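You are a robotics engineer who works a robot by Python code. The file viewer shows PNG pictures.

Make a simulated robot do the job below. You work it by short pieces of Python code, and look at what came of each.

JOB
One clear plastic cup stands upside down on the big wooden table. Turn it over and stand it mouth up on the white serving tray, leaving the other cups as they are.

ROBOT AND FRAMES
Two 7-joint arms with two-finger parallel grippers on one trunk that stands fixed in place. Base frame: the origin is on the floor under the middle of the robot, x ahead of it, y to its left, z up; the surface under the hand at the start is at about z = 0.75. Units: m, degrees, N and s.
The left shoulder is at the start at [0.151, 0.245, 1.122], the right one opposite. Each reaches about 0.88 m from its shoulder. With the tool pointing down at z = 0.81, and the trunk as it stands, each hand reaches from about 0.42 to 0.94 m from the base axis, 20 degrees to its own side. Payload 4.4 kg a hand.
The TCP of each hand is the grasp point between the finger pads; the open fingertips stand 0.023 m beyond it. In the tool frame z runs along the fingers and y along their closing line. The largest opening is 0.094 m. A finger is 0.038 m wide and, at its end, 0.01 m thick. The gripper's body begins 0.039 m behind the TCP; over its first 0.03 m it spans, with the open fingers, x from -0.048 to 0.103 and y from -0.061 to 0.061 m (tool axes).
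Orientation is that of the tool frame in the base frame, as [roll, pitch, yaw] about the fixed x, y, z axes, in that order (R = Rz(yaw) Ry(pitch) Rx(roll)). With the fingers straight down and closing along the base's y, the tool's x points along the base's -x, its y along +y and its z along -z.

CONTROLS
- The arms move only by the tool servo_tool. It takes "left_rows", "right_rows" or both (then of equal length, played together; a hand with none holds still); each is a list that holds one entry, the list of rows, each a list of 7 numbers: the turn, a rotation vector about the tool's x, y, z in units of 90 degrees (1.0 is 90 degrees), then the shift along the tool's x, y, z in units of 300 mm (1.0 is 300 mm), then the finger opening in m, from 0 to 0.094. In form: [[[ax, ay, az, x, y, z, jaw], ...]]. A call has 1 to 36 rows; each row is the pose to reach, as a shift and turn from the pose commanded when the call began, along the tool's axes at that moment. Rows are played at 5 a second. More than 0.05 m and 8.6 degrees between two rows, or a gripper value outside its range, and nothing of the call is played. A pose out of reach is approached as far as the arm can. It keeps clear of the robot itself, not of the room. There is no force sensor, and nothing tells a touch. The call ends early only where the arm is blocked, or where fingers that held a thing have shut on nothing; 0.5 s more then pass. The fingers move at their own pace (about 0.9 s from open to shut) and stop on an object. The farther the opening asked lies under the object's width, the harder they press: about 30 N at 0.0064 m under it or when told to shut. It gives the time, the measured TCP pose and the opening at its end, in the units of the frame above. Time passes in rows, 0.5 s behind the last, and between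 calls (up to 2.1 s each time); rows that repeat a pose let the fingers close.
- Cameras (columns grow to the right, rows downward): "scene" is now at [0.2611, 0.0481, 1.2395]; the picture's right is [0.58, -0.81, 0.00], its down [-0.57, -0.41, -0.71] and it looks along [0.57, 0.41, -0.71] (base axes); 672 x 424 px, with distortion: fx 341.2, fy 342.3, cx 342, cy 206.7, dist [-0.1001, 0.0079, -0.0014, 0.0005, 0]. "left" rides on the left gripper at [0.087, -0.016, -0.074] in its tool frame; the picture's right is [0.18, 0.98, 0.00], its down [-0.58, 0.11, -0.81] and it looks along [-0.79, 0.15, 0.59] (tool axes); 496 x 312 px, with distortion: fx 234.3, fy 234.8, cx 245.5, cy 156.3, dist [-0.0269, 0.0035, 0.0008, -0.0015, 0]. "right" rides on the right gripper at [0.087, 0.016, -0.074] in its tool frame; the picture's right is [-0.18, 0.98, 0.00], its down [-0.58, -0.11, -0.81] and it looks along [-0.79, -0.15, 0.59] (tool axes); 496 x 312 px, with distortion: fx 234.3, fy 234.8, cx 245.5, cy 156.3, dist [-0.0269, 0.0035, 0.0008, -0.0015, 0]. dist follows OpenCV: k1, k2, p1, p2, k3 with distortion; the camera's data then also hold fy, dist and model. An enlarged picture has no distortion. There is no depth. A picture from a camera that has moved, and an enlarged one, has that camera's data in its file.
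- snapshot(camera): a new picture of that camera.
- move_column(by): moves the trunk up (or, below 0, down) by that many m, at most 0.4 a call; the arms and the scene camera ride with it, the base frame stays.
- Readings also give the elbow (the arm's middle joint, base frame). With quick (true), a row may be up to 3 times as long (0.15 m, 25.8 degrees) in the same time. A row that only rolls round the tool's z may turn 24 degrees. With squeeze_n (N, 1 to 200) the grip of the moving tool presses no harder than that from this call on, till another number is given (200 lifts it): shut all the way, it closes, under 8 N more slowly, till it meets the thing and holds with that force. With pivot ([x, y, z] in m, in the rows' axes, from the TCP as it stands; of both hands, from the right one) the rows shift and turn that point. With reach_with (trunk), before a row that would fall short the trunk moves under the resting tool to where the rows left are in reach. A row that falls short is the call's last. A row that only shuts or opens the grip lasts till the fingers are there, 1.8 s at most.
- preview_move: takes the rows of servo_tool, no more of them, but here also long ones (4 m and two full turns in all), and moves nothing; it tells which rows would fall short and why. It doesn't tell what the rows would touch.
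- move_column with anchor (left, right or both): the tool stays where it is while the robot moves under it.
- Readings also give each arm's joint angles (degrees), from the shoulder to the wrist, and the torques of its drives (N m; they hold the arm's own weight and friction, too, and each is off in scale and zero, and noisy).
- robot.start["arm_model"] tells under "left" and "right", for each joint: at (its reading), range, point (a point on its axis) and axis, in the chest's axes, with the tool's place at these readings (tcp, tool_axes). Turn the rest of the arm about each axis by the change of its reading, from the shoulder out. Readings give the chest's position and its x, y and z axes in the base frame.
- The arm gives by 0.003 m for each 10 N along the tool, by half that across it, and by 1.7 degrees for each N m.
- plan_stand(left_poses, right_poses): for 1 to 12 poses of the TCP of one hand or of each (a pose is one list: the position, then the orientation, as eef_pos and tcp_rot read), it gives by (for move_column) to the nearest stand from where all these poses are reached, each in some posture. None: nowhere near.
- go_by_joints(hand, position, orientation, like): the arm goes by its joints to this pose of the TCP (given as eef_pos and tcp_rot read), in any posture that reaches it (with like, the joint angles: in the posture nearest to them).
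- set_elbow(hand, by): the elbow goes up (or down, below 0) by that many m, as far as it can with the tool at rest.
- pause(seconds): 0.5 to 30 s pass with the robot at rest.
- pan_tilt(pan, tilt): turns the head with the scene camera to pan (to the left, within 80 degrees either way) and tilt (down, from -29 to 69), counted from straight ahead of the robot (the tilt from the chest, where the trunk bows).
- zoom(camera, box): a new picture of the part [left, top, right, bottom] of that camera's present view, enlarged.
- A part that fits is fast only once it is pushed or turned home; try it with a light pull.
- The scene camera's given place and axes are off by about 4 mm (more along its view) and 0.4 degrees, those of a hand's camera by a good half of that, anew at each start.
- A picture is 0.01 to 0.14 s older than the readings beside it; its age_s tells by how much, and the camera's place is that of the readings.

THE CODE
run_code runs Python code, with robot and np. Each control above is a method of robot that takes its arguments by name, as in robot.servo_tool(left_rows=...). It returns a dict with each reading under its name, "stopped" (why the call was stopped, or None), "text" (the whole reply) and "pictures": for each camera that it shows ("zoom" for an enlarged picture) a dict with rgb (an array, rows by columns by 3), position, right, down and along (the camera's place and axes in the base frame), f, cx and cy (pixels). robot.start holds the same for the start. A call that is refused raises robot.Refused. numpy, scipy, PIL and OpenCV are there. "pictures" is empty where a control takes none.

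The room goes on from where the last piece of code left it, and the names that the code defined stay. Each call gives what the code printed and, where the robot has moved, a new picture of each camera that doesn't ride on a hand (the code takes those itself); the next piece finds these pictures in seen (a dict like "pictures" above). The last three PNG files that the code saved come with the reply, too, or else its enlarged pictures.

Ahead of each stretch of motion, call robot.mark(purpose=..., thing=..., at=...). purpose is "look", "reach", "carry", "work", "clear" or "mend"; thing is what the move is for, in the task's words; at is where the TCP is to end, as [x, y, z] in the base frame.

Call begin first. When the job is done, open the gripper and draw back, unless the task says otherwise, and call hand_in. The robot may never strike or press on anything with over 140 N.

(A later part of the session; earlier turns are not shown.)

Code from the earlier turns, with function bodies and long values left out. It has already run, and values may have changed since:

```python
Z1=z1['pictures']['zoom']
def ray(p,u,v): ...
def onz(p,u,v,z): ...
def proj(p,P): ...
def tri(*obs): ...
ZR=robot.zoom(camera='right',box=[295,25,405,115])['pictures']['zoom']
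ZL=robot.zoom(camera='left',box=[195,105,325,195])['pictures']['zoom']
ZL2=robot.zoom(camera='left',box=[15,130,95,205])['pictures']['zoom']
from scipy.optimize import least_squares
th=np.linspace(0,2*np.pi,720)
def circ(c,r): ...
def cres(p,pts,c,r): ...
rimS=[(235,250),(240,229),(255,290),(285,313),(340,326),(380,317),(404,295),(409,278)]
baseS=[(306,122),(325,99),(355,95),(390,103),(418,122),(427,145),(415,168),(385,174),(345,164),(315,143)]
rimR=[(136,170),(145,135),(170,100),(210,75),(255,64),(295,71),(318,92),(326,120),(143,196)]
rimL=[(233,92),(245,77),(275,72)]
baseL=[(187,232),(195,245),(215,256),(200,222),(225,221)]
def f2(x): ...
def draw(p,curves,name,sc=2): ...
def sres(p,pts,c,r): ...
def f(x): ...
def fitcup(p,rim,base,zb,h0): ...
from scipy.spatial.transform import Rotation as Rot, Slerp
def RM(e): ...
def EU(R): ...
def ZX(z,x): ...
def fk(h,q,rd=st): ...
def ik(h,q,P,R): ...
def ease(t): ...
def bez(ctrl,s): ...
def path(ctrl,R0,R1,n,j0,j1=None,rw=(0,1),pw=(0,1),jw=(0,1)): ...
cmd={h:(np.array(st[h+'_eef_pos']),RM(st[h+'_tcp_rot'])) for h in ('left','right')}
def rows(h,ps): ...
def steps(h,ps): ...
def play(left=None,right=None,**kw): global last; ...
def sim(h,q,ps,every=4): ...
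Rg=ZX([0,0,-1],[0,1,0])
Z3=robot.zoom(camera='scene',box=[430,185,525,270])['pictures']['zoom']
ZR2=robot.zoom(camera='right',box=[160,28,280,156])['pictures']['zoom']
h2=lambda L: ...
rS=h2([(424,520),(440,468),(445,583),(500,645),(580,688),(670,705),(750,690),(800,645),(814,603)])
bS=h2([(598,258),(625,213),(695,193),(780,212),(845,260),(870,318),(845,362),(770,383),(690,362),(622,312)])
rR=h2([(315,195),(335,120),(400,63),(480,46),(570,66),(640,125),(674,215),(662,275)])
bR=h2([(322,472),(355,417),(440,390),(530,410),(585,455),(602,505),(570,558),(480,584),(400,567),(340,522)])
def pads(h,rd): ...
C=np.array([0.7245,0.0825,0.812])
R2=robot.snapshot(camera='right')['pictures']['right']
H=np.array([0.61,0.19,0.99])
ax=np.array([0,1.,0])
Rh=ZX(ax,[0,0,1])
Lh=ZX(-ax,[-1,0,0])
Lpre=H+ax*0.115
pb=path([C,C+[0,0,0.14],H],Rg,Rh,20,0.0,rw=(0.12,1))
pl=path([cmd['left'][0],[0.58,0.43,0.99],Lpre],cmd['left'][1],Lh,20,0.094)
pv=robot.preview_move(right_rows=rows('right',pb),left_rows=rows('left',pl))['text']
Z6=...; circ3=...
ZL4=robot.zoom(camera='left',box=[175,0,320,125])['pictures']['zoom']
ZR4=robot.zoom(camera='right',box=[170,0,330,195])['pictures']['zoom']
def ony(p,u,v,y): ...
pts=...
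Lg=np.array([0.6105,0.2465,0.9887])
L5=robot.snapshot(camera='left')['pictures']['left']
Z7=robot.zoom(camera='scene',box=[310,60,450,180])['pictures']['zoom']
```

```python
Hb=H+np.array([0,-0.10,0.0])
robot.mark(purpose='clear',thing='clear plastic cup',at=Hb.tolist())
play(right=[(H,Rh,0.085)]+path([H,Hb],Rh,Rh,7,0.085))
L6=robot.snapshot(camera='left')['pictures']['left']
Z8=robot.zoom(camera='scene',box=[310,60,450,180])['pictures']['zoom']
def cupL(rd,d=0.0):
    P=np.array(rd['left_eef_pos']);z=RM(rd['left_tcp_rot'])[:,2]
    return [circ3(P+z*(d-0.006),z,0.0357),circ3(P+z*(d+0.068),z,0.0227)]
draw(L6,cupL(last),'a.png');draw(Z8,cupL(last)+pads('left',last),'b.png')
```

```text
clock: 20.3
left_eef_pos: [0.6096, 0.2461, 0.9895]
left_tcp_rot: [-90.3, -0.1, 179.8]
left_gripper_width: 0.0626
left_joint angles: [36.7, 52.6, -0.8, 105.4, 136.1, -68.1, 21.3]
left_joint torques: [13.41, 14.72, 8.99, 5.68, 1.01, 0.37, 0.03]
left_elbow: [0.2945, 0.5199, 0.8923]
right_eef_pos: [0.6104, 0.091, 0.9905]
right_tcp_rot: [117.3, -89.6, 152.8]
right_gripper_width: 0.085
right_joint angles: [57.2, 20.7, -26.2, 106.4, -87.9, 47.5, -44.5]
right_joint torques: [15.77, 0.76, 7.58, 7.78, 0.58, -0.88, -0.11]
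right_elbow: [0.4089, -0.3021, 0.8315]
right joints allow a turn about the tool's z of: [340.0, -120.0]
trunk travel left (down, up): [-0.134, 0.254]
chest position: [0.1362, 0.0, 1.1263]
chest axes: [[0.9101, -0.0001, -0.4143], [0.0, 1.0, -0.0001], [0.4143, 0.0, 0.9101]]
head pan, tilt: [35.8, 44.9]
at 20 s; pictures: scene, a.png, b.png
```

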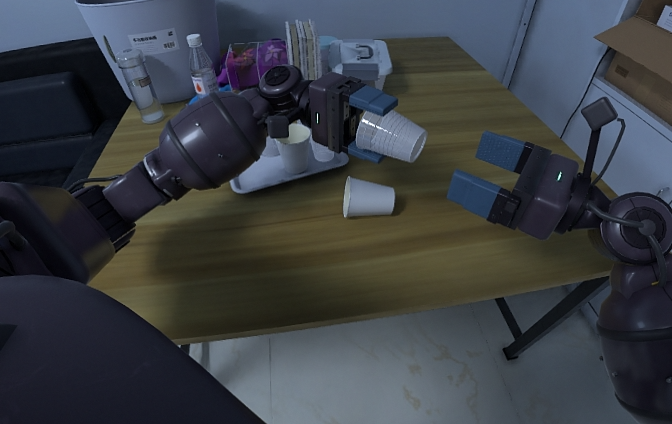

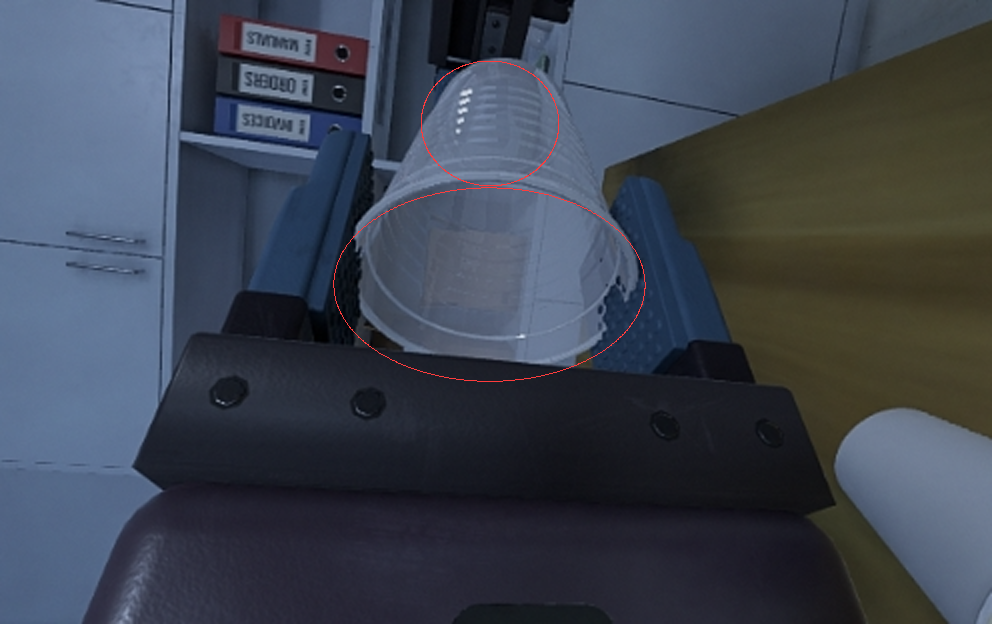

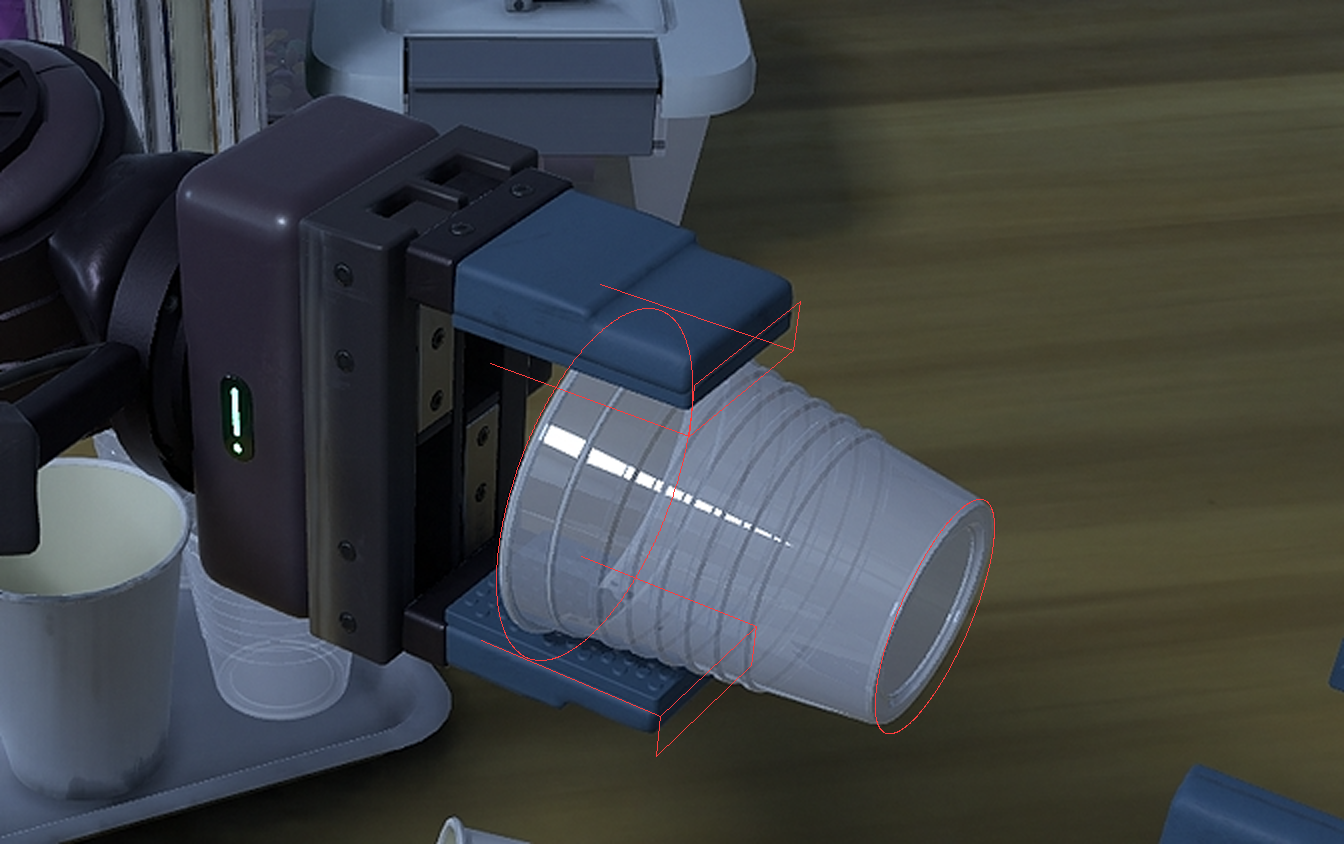

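```python
Lp=ZX([0,0,-1],[-0.985,0.17,0]);T1=np.array([0.608,0.546,0.915])
pm=path([Lg,[0.608,0.52,1.01],T1],Lh,Lp,19,0.0)
print(steps('left',pm));pv=robot.preview_move(left_rows=rows('left',pm+[(np.array([0.608,0.546,0.82]),Lp,0.0)]))['text'];print(pv)
if 'short' not in pv:
    robot.mark(purpose='carry',thing='clear plastic cup',at=[0.608,0.546,0.822])
    play(left=pm)
    L7=robot.snapshot(camera='left')['pictures']['left']
    Z9=robot.zoom(camera='scene',box=[190,70,375,205])['pictures']['zoom']
    R7=robot.snapshot(camera='right')['pictures']['right']
    tg=[circ((0.608,0.546,0.753),0.0227)]
    draw(L7,cupL(last)+tg,'a.png');draw(Z9,cupL(last)+tg,'b.png');draw(R7,cupL(last)+tg,'c.png')
```

```text
(np.float64(0.0303), np.float64(7.47))
every row is in reach
clock: 24.5
left_eef_pos: [0.608, 0.544, 0.9162]
left_tcp_rot: [179.7, 0.0, 170.3]
left_gripper_width: 0.0625
left_joint angles: [34.6, 88.0, -11.3, 95.1, 86.2, -87.8, 5.9]
left_joint torques: [11.21, 21.96, 11.19, 0.84, -0.02, 0.07, 0.05]
left_elbow: [0.2681, 0.6072, 1.0922]
right_eef_pos: [0.6104, 0.0912, 0.9906]
right_tcp_rot: [111.6, -89.7, 158.4]
right_gripper_width: 0.085
right_joint angles: [57.3, 20.8, -26.2, 106.4, -88.0, 47.5, -44.4]
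right_joint torques: [16.14, 0.97, 7.3, 8.59, 0.56, -0.87, -0.08]
right_elbow: [0.4098, -0.3057, 0.8276]
left joints allow a turn about the tool's z of: [170.0, -170.0]
trunk travel left (down, up): [-0.134, 0.254]
chest position: [0.1365, 0.0, 1.126]
chest axes: [[0.9097, 0.0, -0.4153], [0.0, 1.0, 0.0], [0.4153, 0.0, 0.9097]]
head pan, tilt: [35.8, 44.9]
at 25 s; pictures: scene, a.png, b.png, c.png
```

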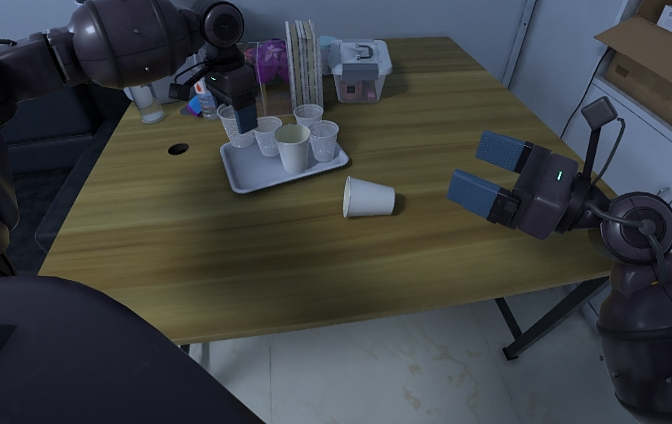

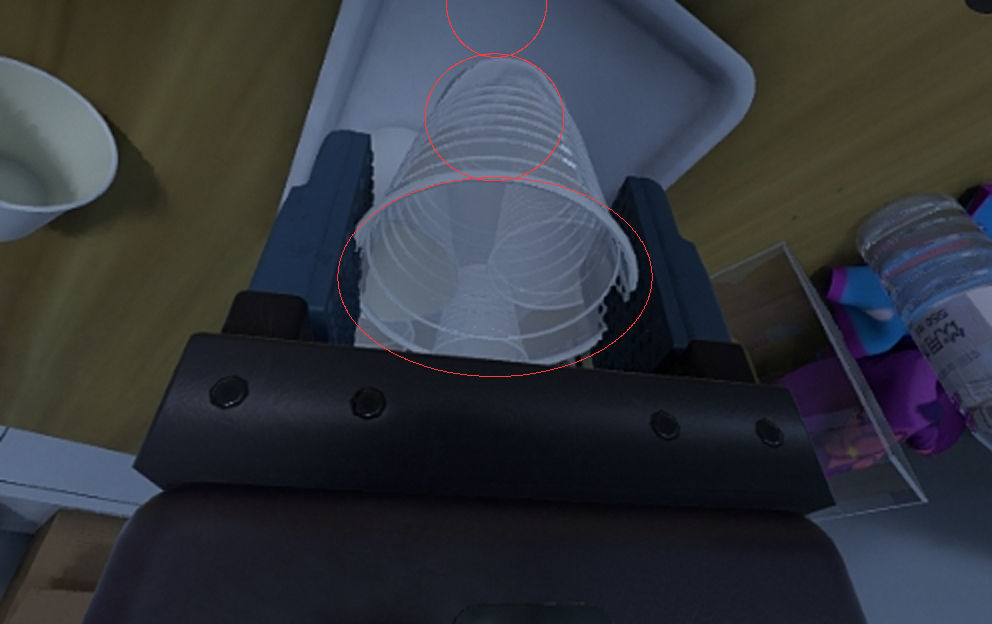

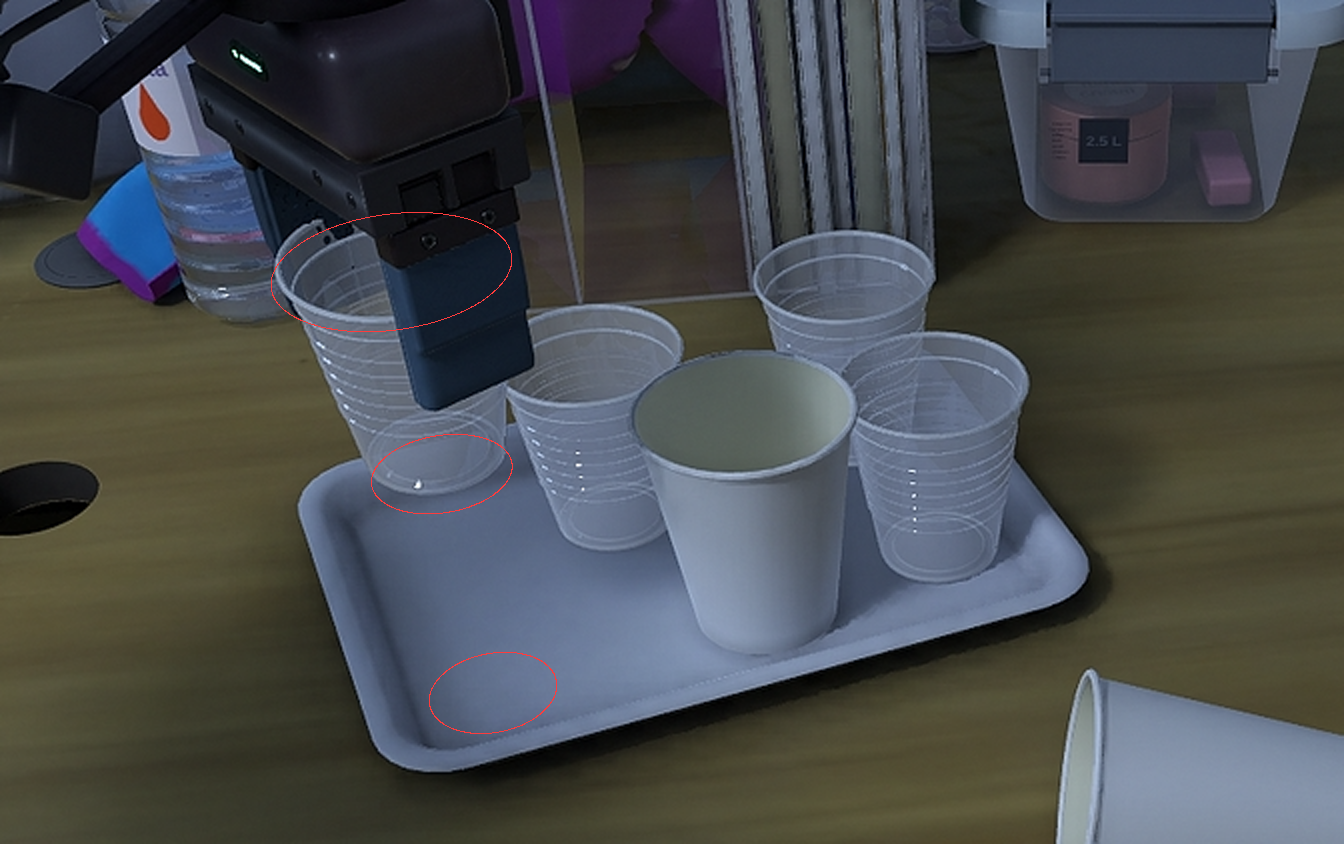

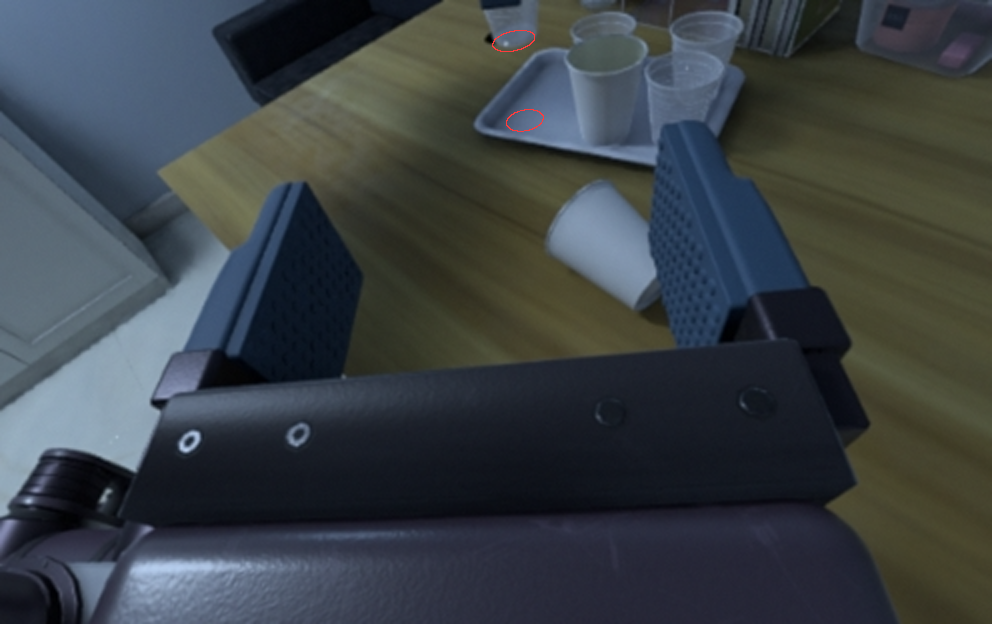

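```python
ZR7=robot.zoom(camera='right',box=[230,0,380,92])['pictures']['zoom']
ZL7=robot.zoom(camera='left',box=[140,0,390,180])['pictures']['zoom']
ZS7=robot.zoom(camera='scene',box=[210,98,345,180])['pictures']['zoom']
def drawb(p,name,g=1.5):
    q=dict(p);q['rgb']=np.clip(p['rgb']*g,0,255).astype(np.uint8);draw(q,[],name)
drawb(ZR7,'a.png');drawb(ZL7,'b.png');drawb(ZS7,'c.png')
```

```text
at 25 s; pictures: a.png, b.png, c.png
```

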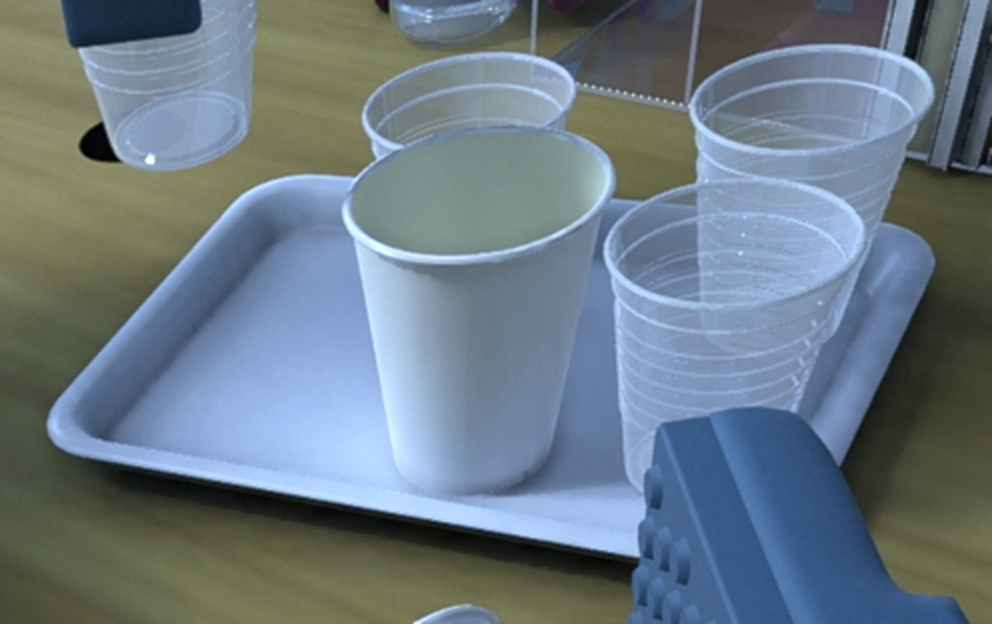

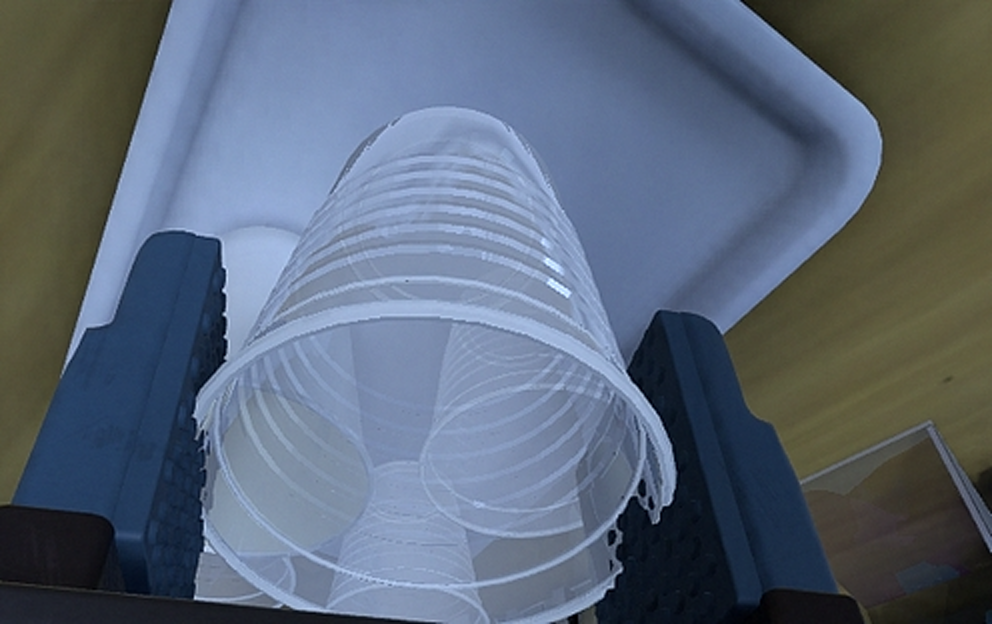

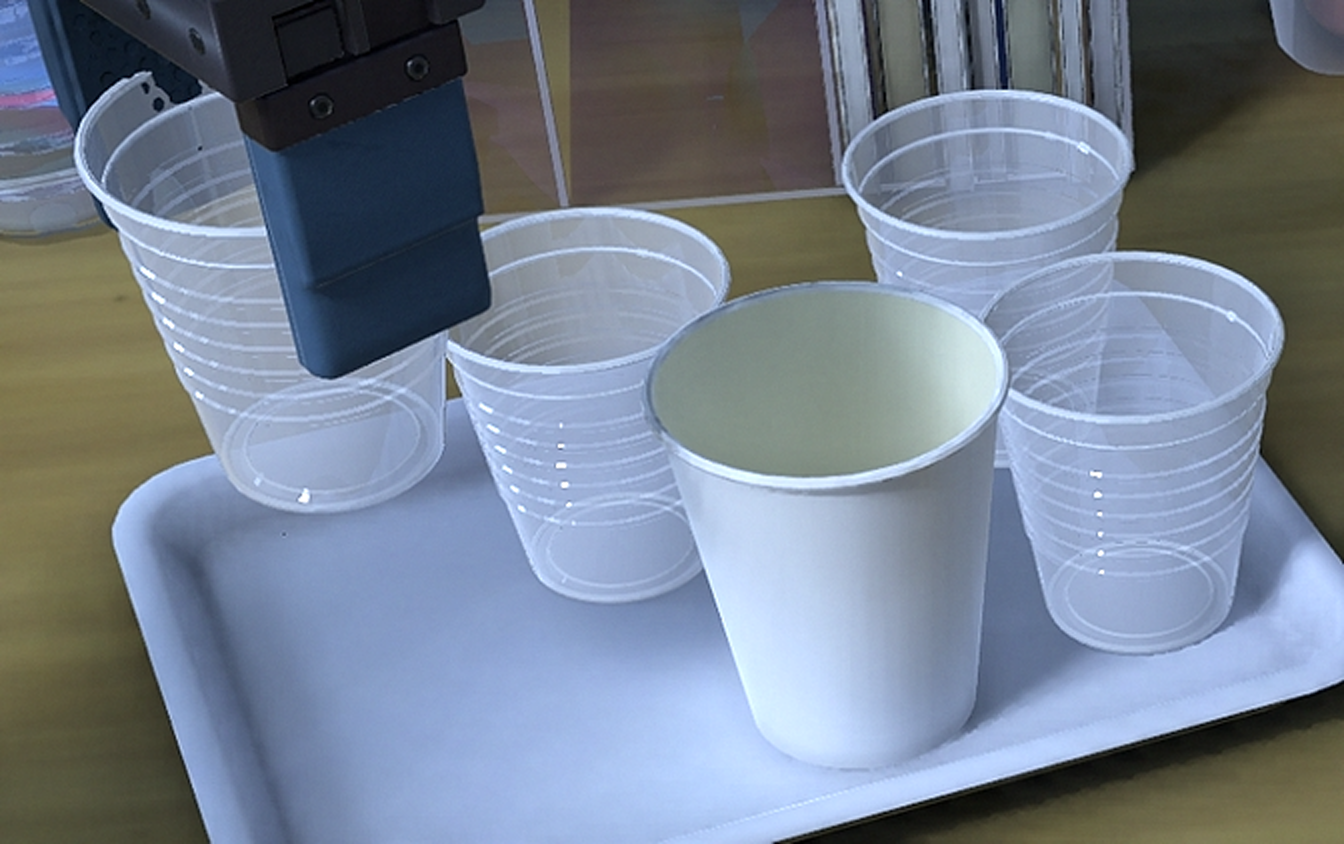

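```python
def adj(p,e):
    M=np.array([p['right'],p['down'],p['along']]).T;q=dict(p)
    q['position']=np.array(p['position'])+M@e[:3];M2=M@Rot.from_rotvec(e[3:]).as_matrix()
    q['right'],q['down'],q['along']=M2.T;return q
obs=[('S',Z1,'c0r',rimS),('S',Z1,'c0b',baseS),('R',ZR,'c0r',rimR),('L',ZL2,'c0r',rimL),('L',ZL2,'c0b',baseL),
('S',Z3,'c1r',rS),('S',Z3,'c1b',bS),('R',ZR2,'c1r',rR),('R',ZR2,'c1b',bR),
('R',R2,'c1r',h2([(378,118),(405,53),(488,18),(570,50),(601,118)])),
('L',ZL,'Pb',[(168,187),(185,172),(210,168),(235,172),(252,187)]),('L',ZL,'Ab',[(307,215),(320,203),(343,197),(365,201),(379,213)]),
('R',ZR7,'Pr',h2([(343,212),(385,155),(510,125),(590,143),(615,180),(560,240),(440,265),(370,248)])),('R',ZR7,'Pb',h2([(400,475),(425,490),(465,495),(510,487),(545,463)])),
('R',ZR7,'Ar',h2([(362,118),(400,73),(500,52),(560,66),(577,90)])),('R',ZR7,'Br',h2([(604,255),(645,200),(750,177),(835,197),(866,237),(820,290),(720,310),(635,293)])),
('R',ZR7,'Hb',h2([(113,143),(130,165),(165,169),(215,158),(247,127)])),
('S',ZS7,'Pr',h2([(643,398),(700,317),(840,281),(965,312),(1009,378),(945,458),(810,489),(690,461)])),('S',ZS7,'Pb',h2([(760,735),(800,761),(860,768),(925,753),(970,718)])),
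('S',ZS7,'Ar',h2([(510,222),(600,207),(690,226),(731,277),(560,374),(470,359)])),('S',ZS7,'Ab',h2([(535,573),(560,595),(610,603),(665,593),(700,570)])),
('S',ZS7,'Br',h2([(1020,272),(1130,251),(1240,278),(1285,335),(1240,397),(1130,425),(1030,405)])),('S',ZS7,'Bb',h2([(1050,612),(1080,641),(1140,654),(1200,640),(1230,605)])),
('S',ZS7,'Hb',h2([(222,462),(250,499),(315,514),(390,499),(442,450)])),
('L',ZL7,'Ar',h2([(420,465),(450,408),(520,386),(580,396),(450,517),(520,538)])),('L',ZL7,'Pb',h2([(225,234),(260,225),(297,233)])),('L',ZL7,'Pr',h2([(265,388),(335,415),(372,480),(345,535)])),
('L',ZL7,'Hb',h2([(400,119),(445,107),(495,119)]))]
names=dict(c0x=.757,c0y=.126,c1x=.725,c1y=.082,zt=.75,rr=.0357,rb=.0227,h=.074,Px=.695,Py=.493,Pr=.04,Pb=.026,Ph=.088,Ax=.706,Ay=.58,Bx=.767,By=.465,zf=.753,Hx=.608,Hy=.544,Hz=.848)
K=list(names)
def res(x):
    v=dict(zip(K,x));E={c:x[len(K)+6*i:len(K)+6*i+6] for i,c in enumerate('SRL')}
    G={'c0r':((v['c0x'],v['c0y'],v['zt']),v['rr']),'c0b':((v['c0x'],v['c0y'],v['zt']+v['h']),v['rb']),'c1r':((v['c1x'],v['c1y'],v['zt']),v['rr']),'c1b':((v['c1x'],v['c1y'],v['zt']+v['h']),v['rb']),
    'Pb':((v['Px'],v['Py'],v['zf']),v['Pb']),'Pr':((v['Px'],v['Py'],v['zf']+v['Ph']),v['Pr']),'Hb':((v['Hx'],v['Hy'],v['Hz']),v['rb'])}
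    for n in 'AB':G[n+'b']=((v[n+'x'],v[n+'y'],v['zf']),v['rb']);G[n+'r']=((v[n+'x'],v[n+'y'],v['zf']+v['h']),v['rr'])
    r=[sres(adj(p,E[c]),pts,*G[g]) for c,p,g,pts in obs]
    r+=[E['S'][:3]/.004,E['S'][3:]/.007,E['R'][:3]/.0022,E['R'][3:]/.004,E['L'][:3]/.0022,E['L'][3:]/.004]
    return np.concatenate(r)
ba=least_squares(res,np.r_[list(names.values()),np.zeros(18)])
sd=np.sqrt(np.diag(np.linalg.inv(ba.jac.T@ba.jac)))
for k,a,b in zip(K,ba.x,sd):print(k,round(a,4),round(b,4))
print(ba.x[len(K):].reshape(3,6).round(4),np.abs(ba.fun).max(),ba.fun.std())
EE={c:ba.x[len(K)+6*i:len(K)+6*i+6] for i,c in enumerate('SRL')};V=dict(zip(K,ba.x))
tg=[circ((0.61,0.549,V['zf']),0.0227),circ((0.61,0.549,V['zf']+.074),0.0357)]
draw(adj(Z9,EE['S']),tg+pads('left',last),'a.png');draw(adj(ZR7,EE['R']),tg+pads('left',last),'b.png')
```

```text
c0x 0.7558 0.0006
c0y 0.1253 0.0006
c1x 0.7239 0.0006
c1y 0.0818 0.0006
zt 0.7493 0.001
rr 0.0357 0.0002
rb 0.0227 0.0002
h 0.0736 0.0004
Px 0.6971 0.0009
Py 0.4932 0.0014
Pr 0.0398 0.0003
Pb 0.0267 0.0005
Ph 0.0868 0.0005
Ax 0.7068 0.0011
Ay 0.581 0.0016
Bx 0.766 0.001
By 0.465 0.0013
zf 0.7515 0.0011
Hx 0.6103 0.001
Hy 0.5501 0.0019
Hz 0.8458 0.0011
[[-0.0023  0.0014  0.0011 -0.0043  0.002   0.0001]
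 [ 0.001  -0.0004  0.0022 -0.0039 -0.0012 -0.0027]
 [ 0.0031 -0.0015 -0.0001 -0.0075 -0.003   0.0015]] 2.8559280274354504 0.5852499757298917
at 25 s; pictures: a.png, b.png
```

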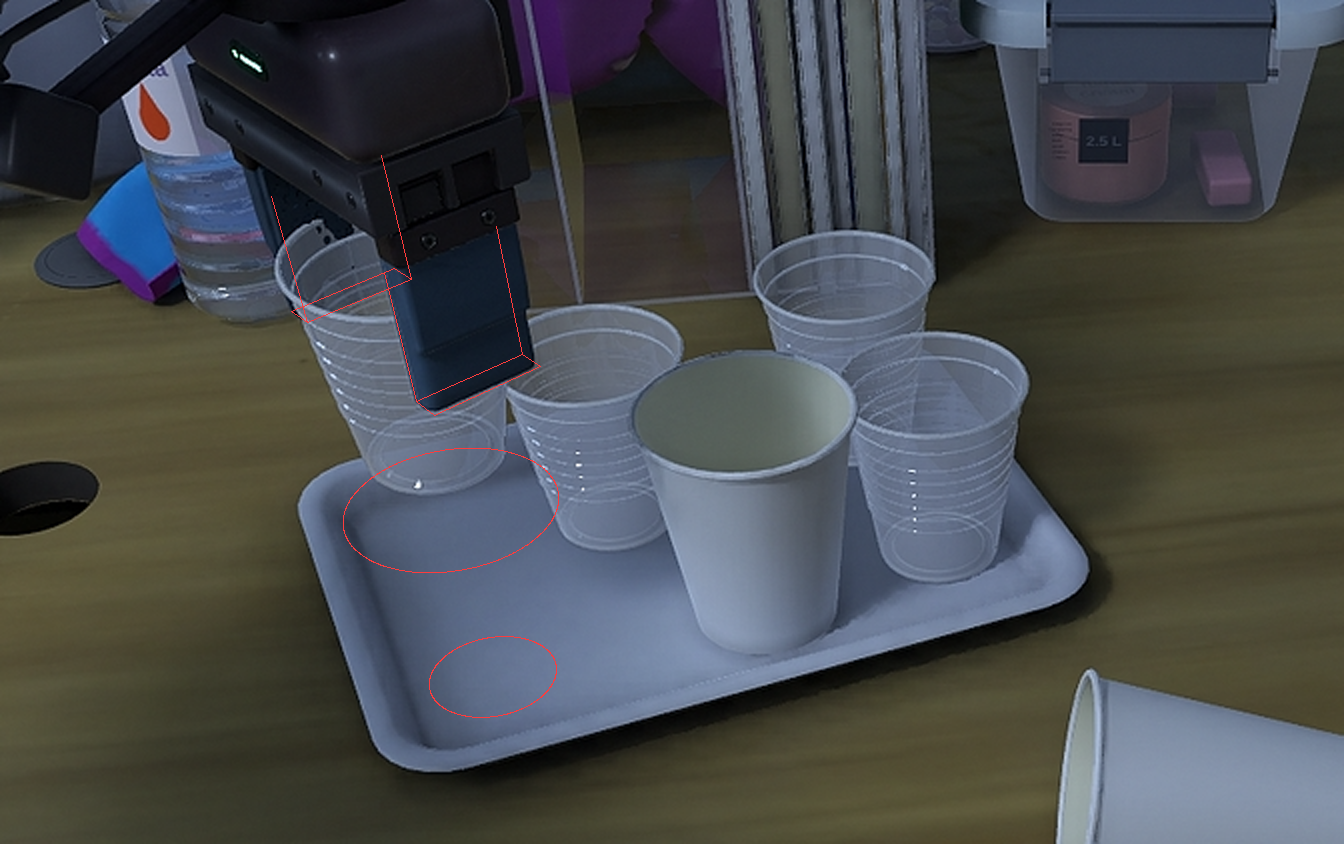

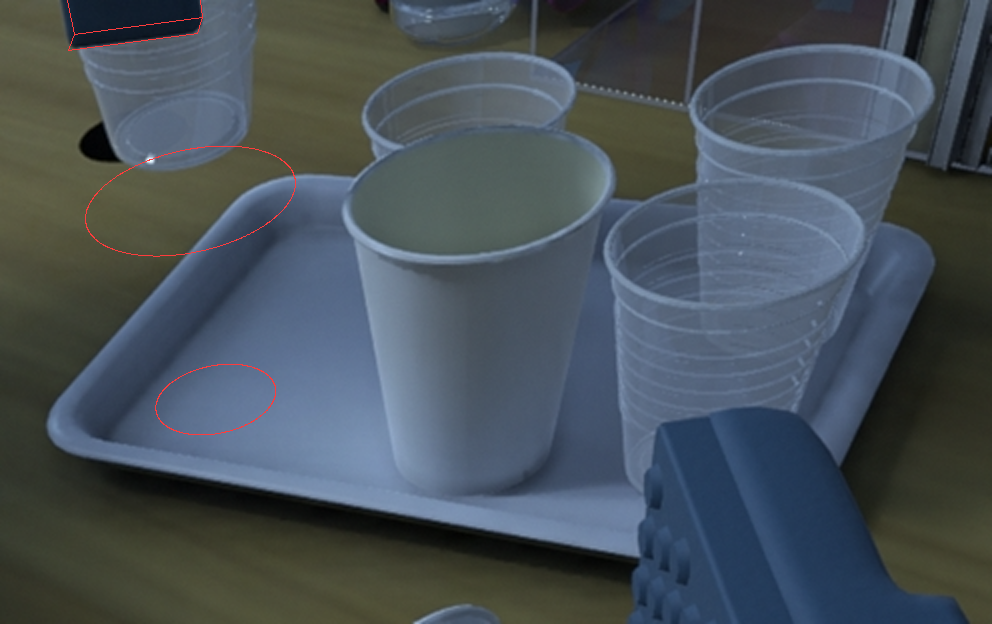

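```python
Lq=ZX([-0.008,-0.035,-1],[-0.985,0.17,0]);T2=np.array([0.613,0.5465,0.8195])
robot.mark(purpose='carry',thing='clear plastic cup',at=T2.tolist())
play(left=path([T1,[0.613,0.5465,0.85],T2],Lp,Lq,11,0.0))
L8=robot.snapshot(camera='left')['pictures']['left']
ZS8=robot.zoom(camera='scene',box=[200,115,340,200])['pictures']['zoom']
ZR8=robot.zoom(camera='right',box=[230,0,380,92])['pictures']['zoom']
tg=[circ((0.613,0.547,V['zf']),0.0227),circ((0.613,0.547,V['zf']+.0736),0.0357)]
draw(adj(ZS8,EE['S']),tg,'a.png');draw(adj(ZR8,EE['R']),tg,'b.png');draw(L8,[],'c.png')
```

```text
clock: 26.9
left_eef_pos: [0.6129, 0.5473, 0.821]
left_tcp_rot: [-177.9, 0.0, 170.3]
left_gripper_width: 0.0624
left_joint angles: [34.8, 79.3, -16.6, 89.0, 80.2, -82.4, 2.3]
left_joint torques: [11.71, 20.07, 9.64, 1.44, 0.04, -0.06, -0.02]
left_elbow: [0.2743, 0.5946, 1.0368]
right_eef_pos: [0.6103, 0.0911, 0.9909]
right_tcp_rot: [108.8, -89.7, 161.1]
right_gripper_width: 0.085
right_joint angles: [57.3, 20.8, -26.2, 106.4, -88.0, 47.4, -44.4]
right_joint torques: [14.86, 0.59, 7.39, 7.87, 0.64, -0.99, -0.07]
right_elbow: [0.4082, -0.3031, 0.8312]
left joints allow a turn about the tool's z of: [170.0, -170.0]
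trunk travel left (down, up): [-0.134, 0.254]
chest position: [0.1363, -0.0001, 1.1261]
chest axes: [[0.9099, 0.0001, -0.4149], [0.0, 1.0, 0.0001], [0.4149, -0.0001, 0.9099]]
head pan, tilt: [35.8, 44.9]
at 27 s; pictures: scene, a.png, b.png, c.png
```

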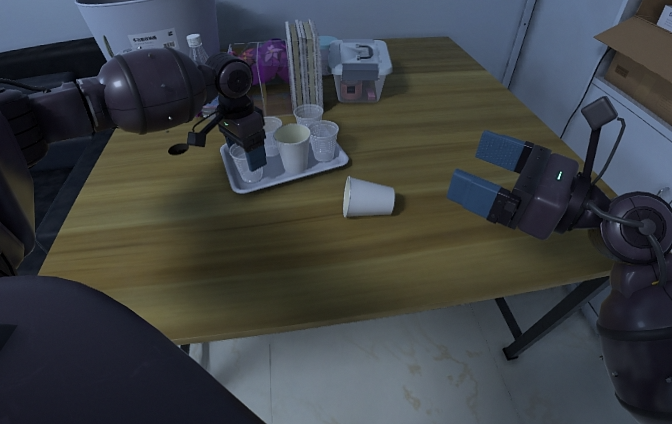

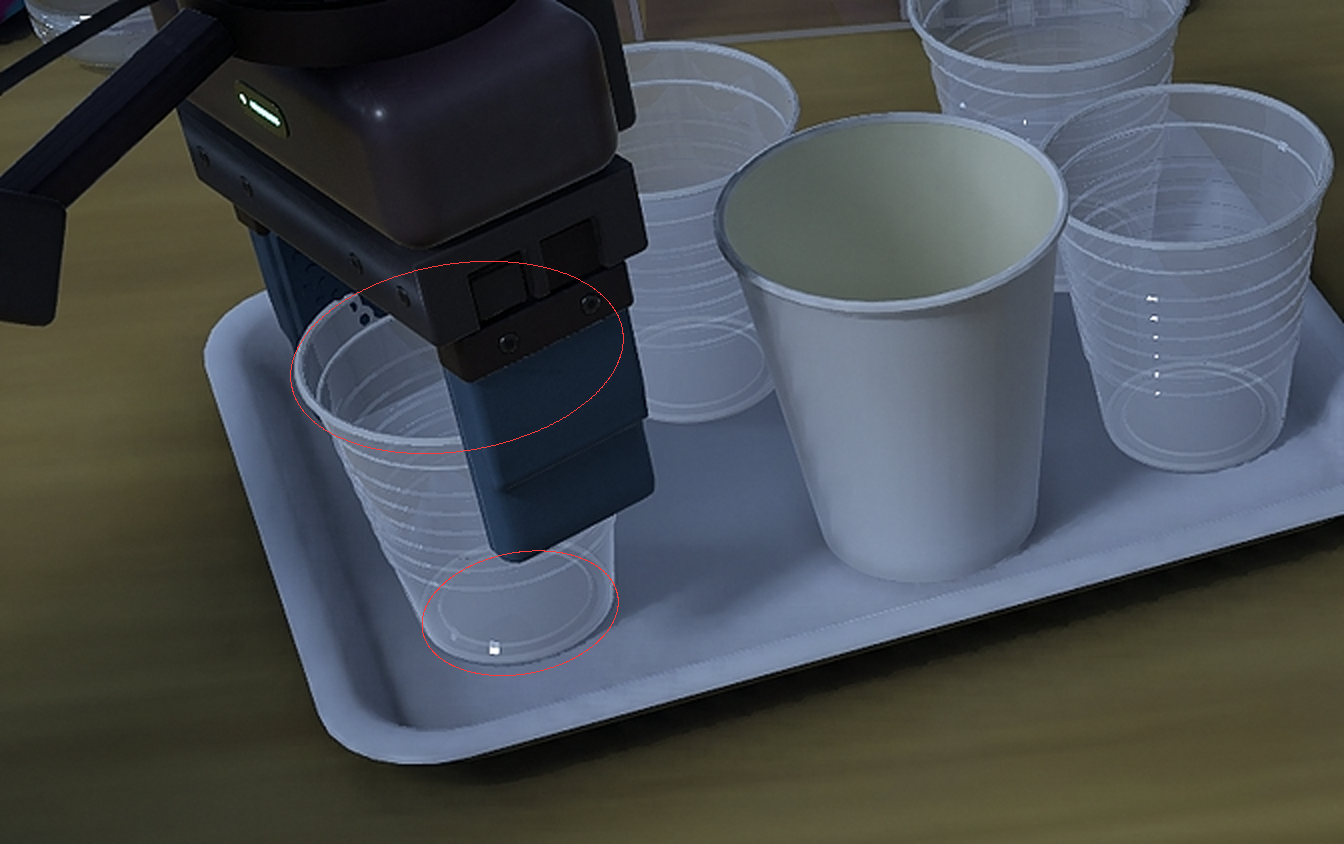

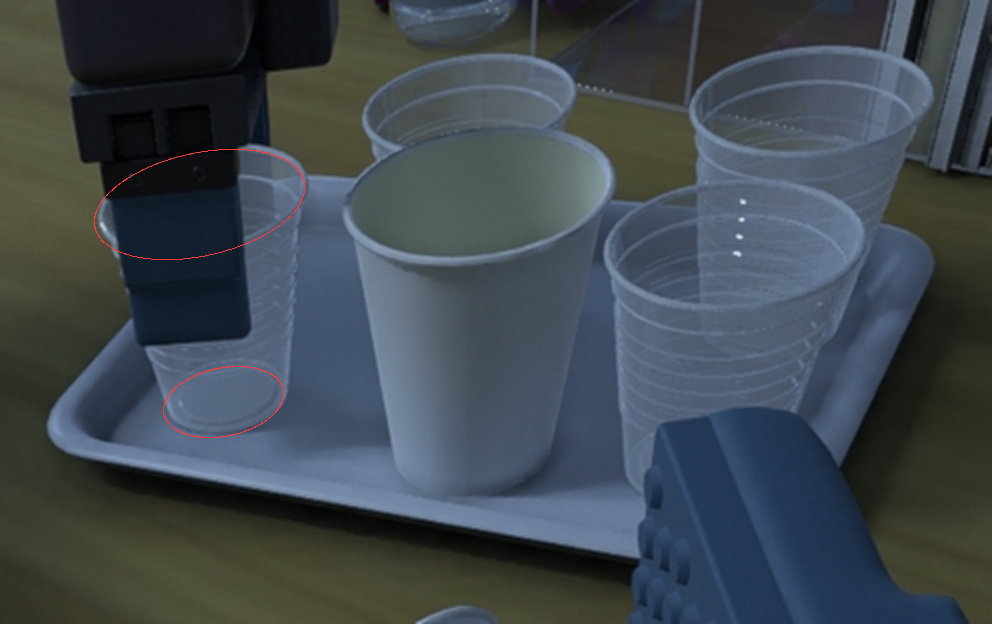

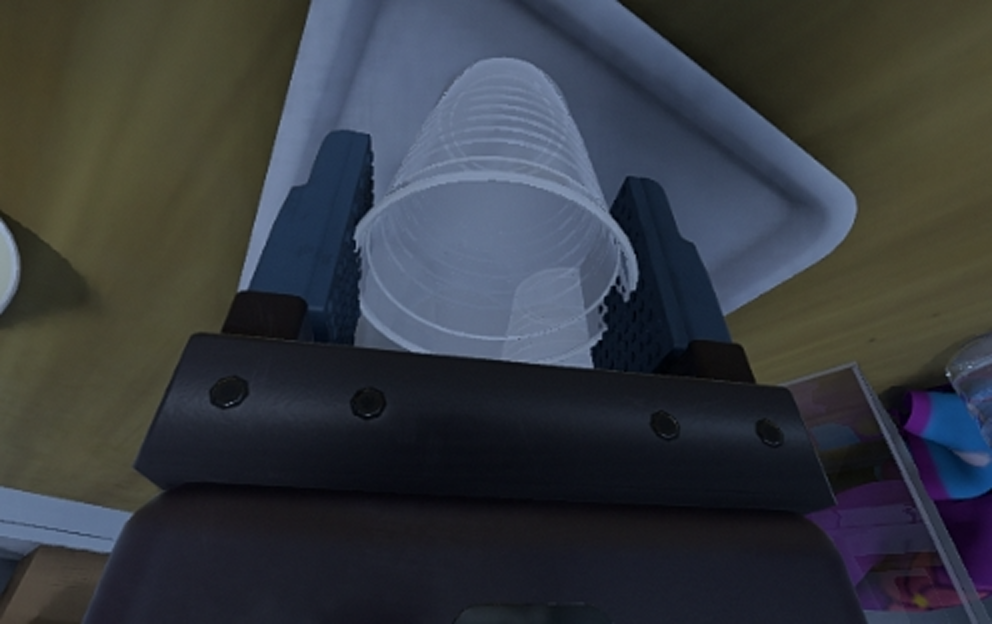

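```python
T3=T2-[0,0,0.0015]
robot.mark(purpose='carry',thing='clear plastic cup',at=T3.tolist())
play(left=[(T3,Lq,0.0)])
U=np.array([0.54,0.55,0.96])
robot.mark(purpose='clear',thing='clear plastic cup',at=U.tolist())
play(left=[(T3,Lq,0.092)]+path([T3,T3+[0,0,0.08],T3+[0,0,0.12],U],Lq,Lq,11,0.092))
ZS9=robot.zoom(camera='scene',box=[205,90,375,205])['pictures']['zoom']
ZR9=robot.zoom(camera='right',box=[230,0,380,92])['pictures']['zoom']
draw(ZS9,[],'a.png');draw(adj(ZR9,EE['R']),tg,'b.png')
```

```text
clock: 27.5
left_eef_pos: [0.6132, 0.5476, 0.8197]
left_tcp_rot: [-178.0, 0.1, 170.4]
left_gripper_width: 0.0625
left_joint angles: [34.8, 79.1, -16.7, 88.9, 80.0, -82.3, 2.3]
left_joint torques: [10.98, 19.62, 9.27, 2.02, 0.14, 0.04, 0.02]
left_elbow: [0.2731, 0.5942, 1.0349]
right_eef_pos: [0.6104, 0.0912, 0.9904]
right_tcp_rot: [112.5, -89.7, 157.5]
right_gripper_width: 0.085
right_joint angles: [57.3, 20.7, -26.2, 106.4, -88.0, 47.4, -44.5]
right_joint torques: [15.69, 1.41, 7.71, 8.31, 0.47, -1.03, -0.02]
right_elbow: [0.4087, -0.3036, 0.8286]
left joints allow a turn about the tool's z of: [170.0, -170.0]
trunk travel left (down, up): [-0.134, 0.254]
chest position: [0.1363, -0.0001, 1.1261]
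chest axes: [[0.9098, 0.0, -0.415], [0.0, 1.0, 0.0001], [0.415, -0.0001, 0.9098]]
head pan, tilt: [35.8, 44.9]
clock: 30.8
left_eef_pos: [0.538, 0.5509, 0.9615]
left_tcp_rot: [-178.0, 0.1, 170.4]
left_gripper_width: 0.0918
left_joint angles: [1.1, 92.6, 22.6, 104.3, 93.9, -88.3, 5.9]
left_joint torques: [7.72, 18.95, 10.71, -0.53, 0.19, -0.12, 0.01]
left_elbow: [0.1959, 0.6156, 1.1323]
right_eef_pos: [0.6106, 0.0912, 0.9904]
right_tcp_rot: [111.7, -89.7, 158.2]
right_gripper_width: 0.085
right_joint angles: [57.4, 20.7, -26.1, 106.5, -88.2, 47.6, -44.2]
right_joint torques: [16.16, 1.25, 6.94, 8.64, 0.55, -0.97, -0.07]
right_elbow: [0.4087, -0.3036, 0.8286]
left joints allow a turn about the tool's z of: [170.0, -160.0]
trunk travel left (down, up): [-0.134, 0.254]
chest position: [0.1395, -0.0004, 1.1259]
chest axes: [[0.9087, 0.0001, -0.4174], [0.0, 1.0, 0.0001], [0.4174, -0.0001, 0.9087]]
head pan, tilt: [35.8, 44.9]
at 31 s; pictures: scene, a.png, b.png
```

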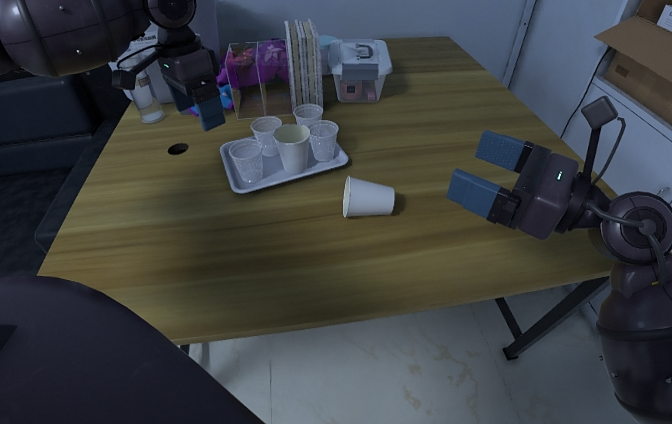

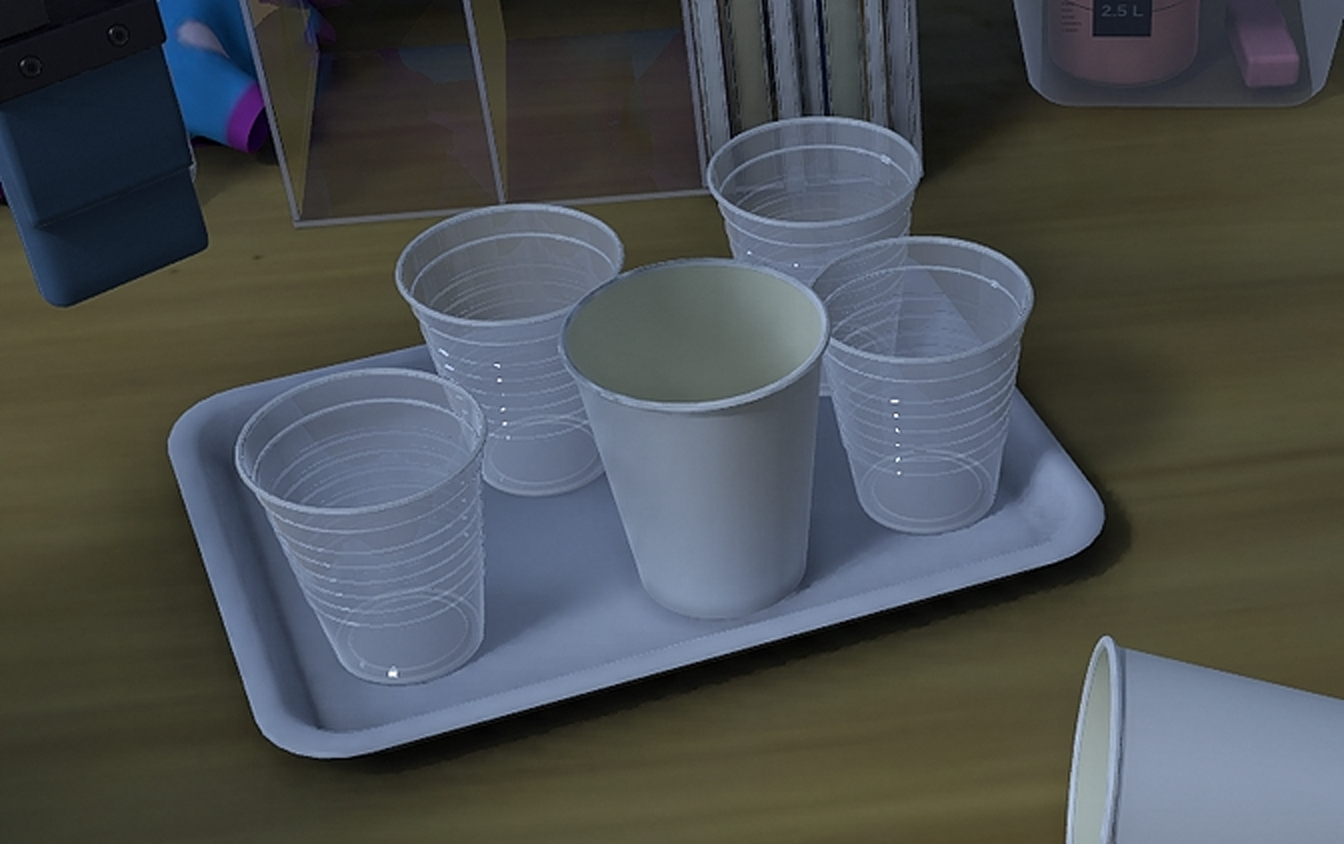

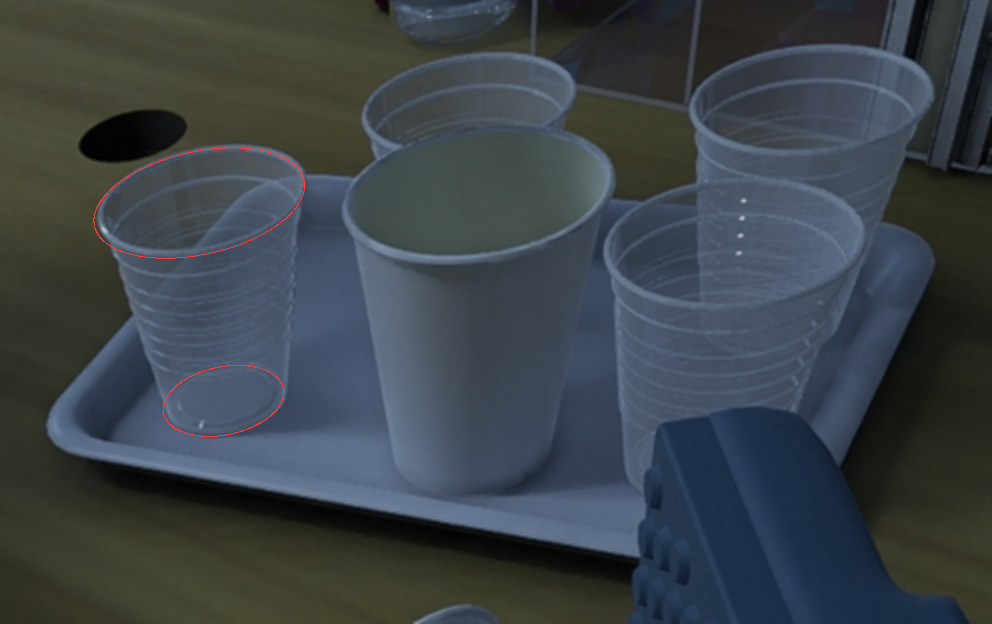

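Request:
hand_in()

```text
Handed in.
```

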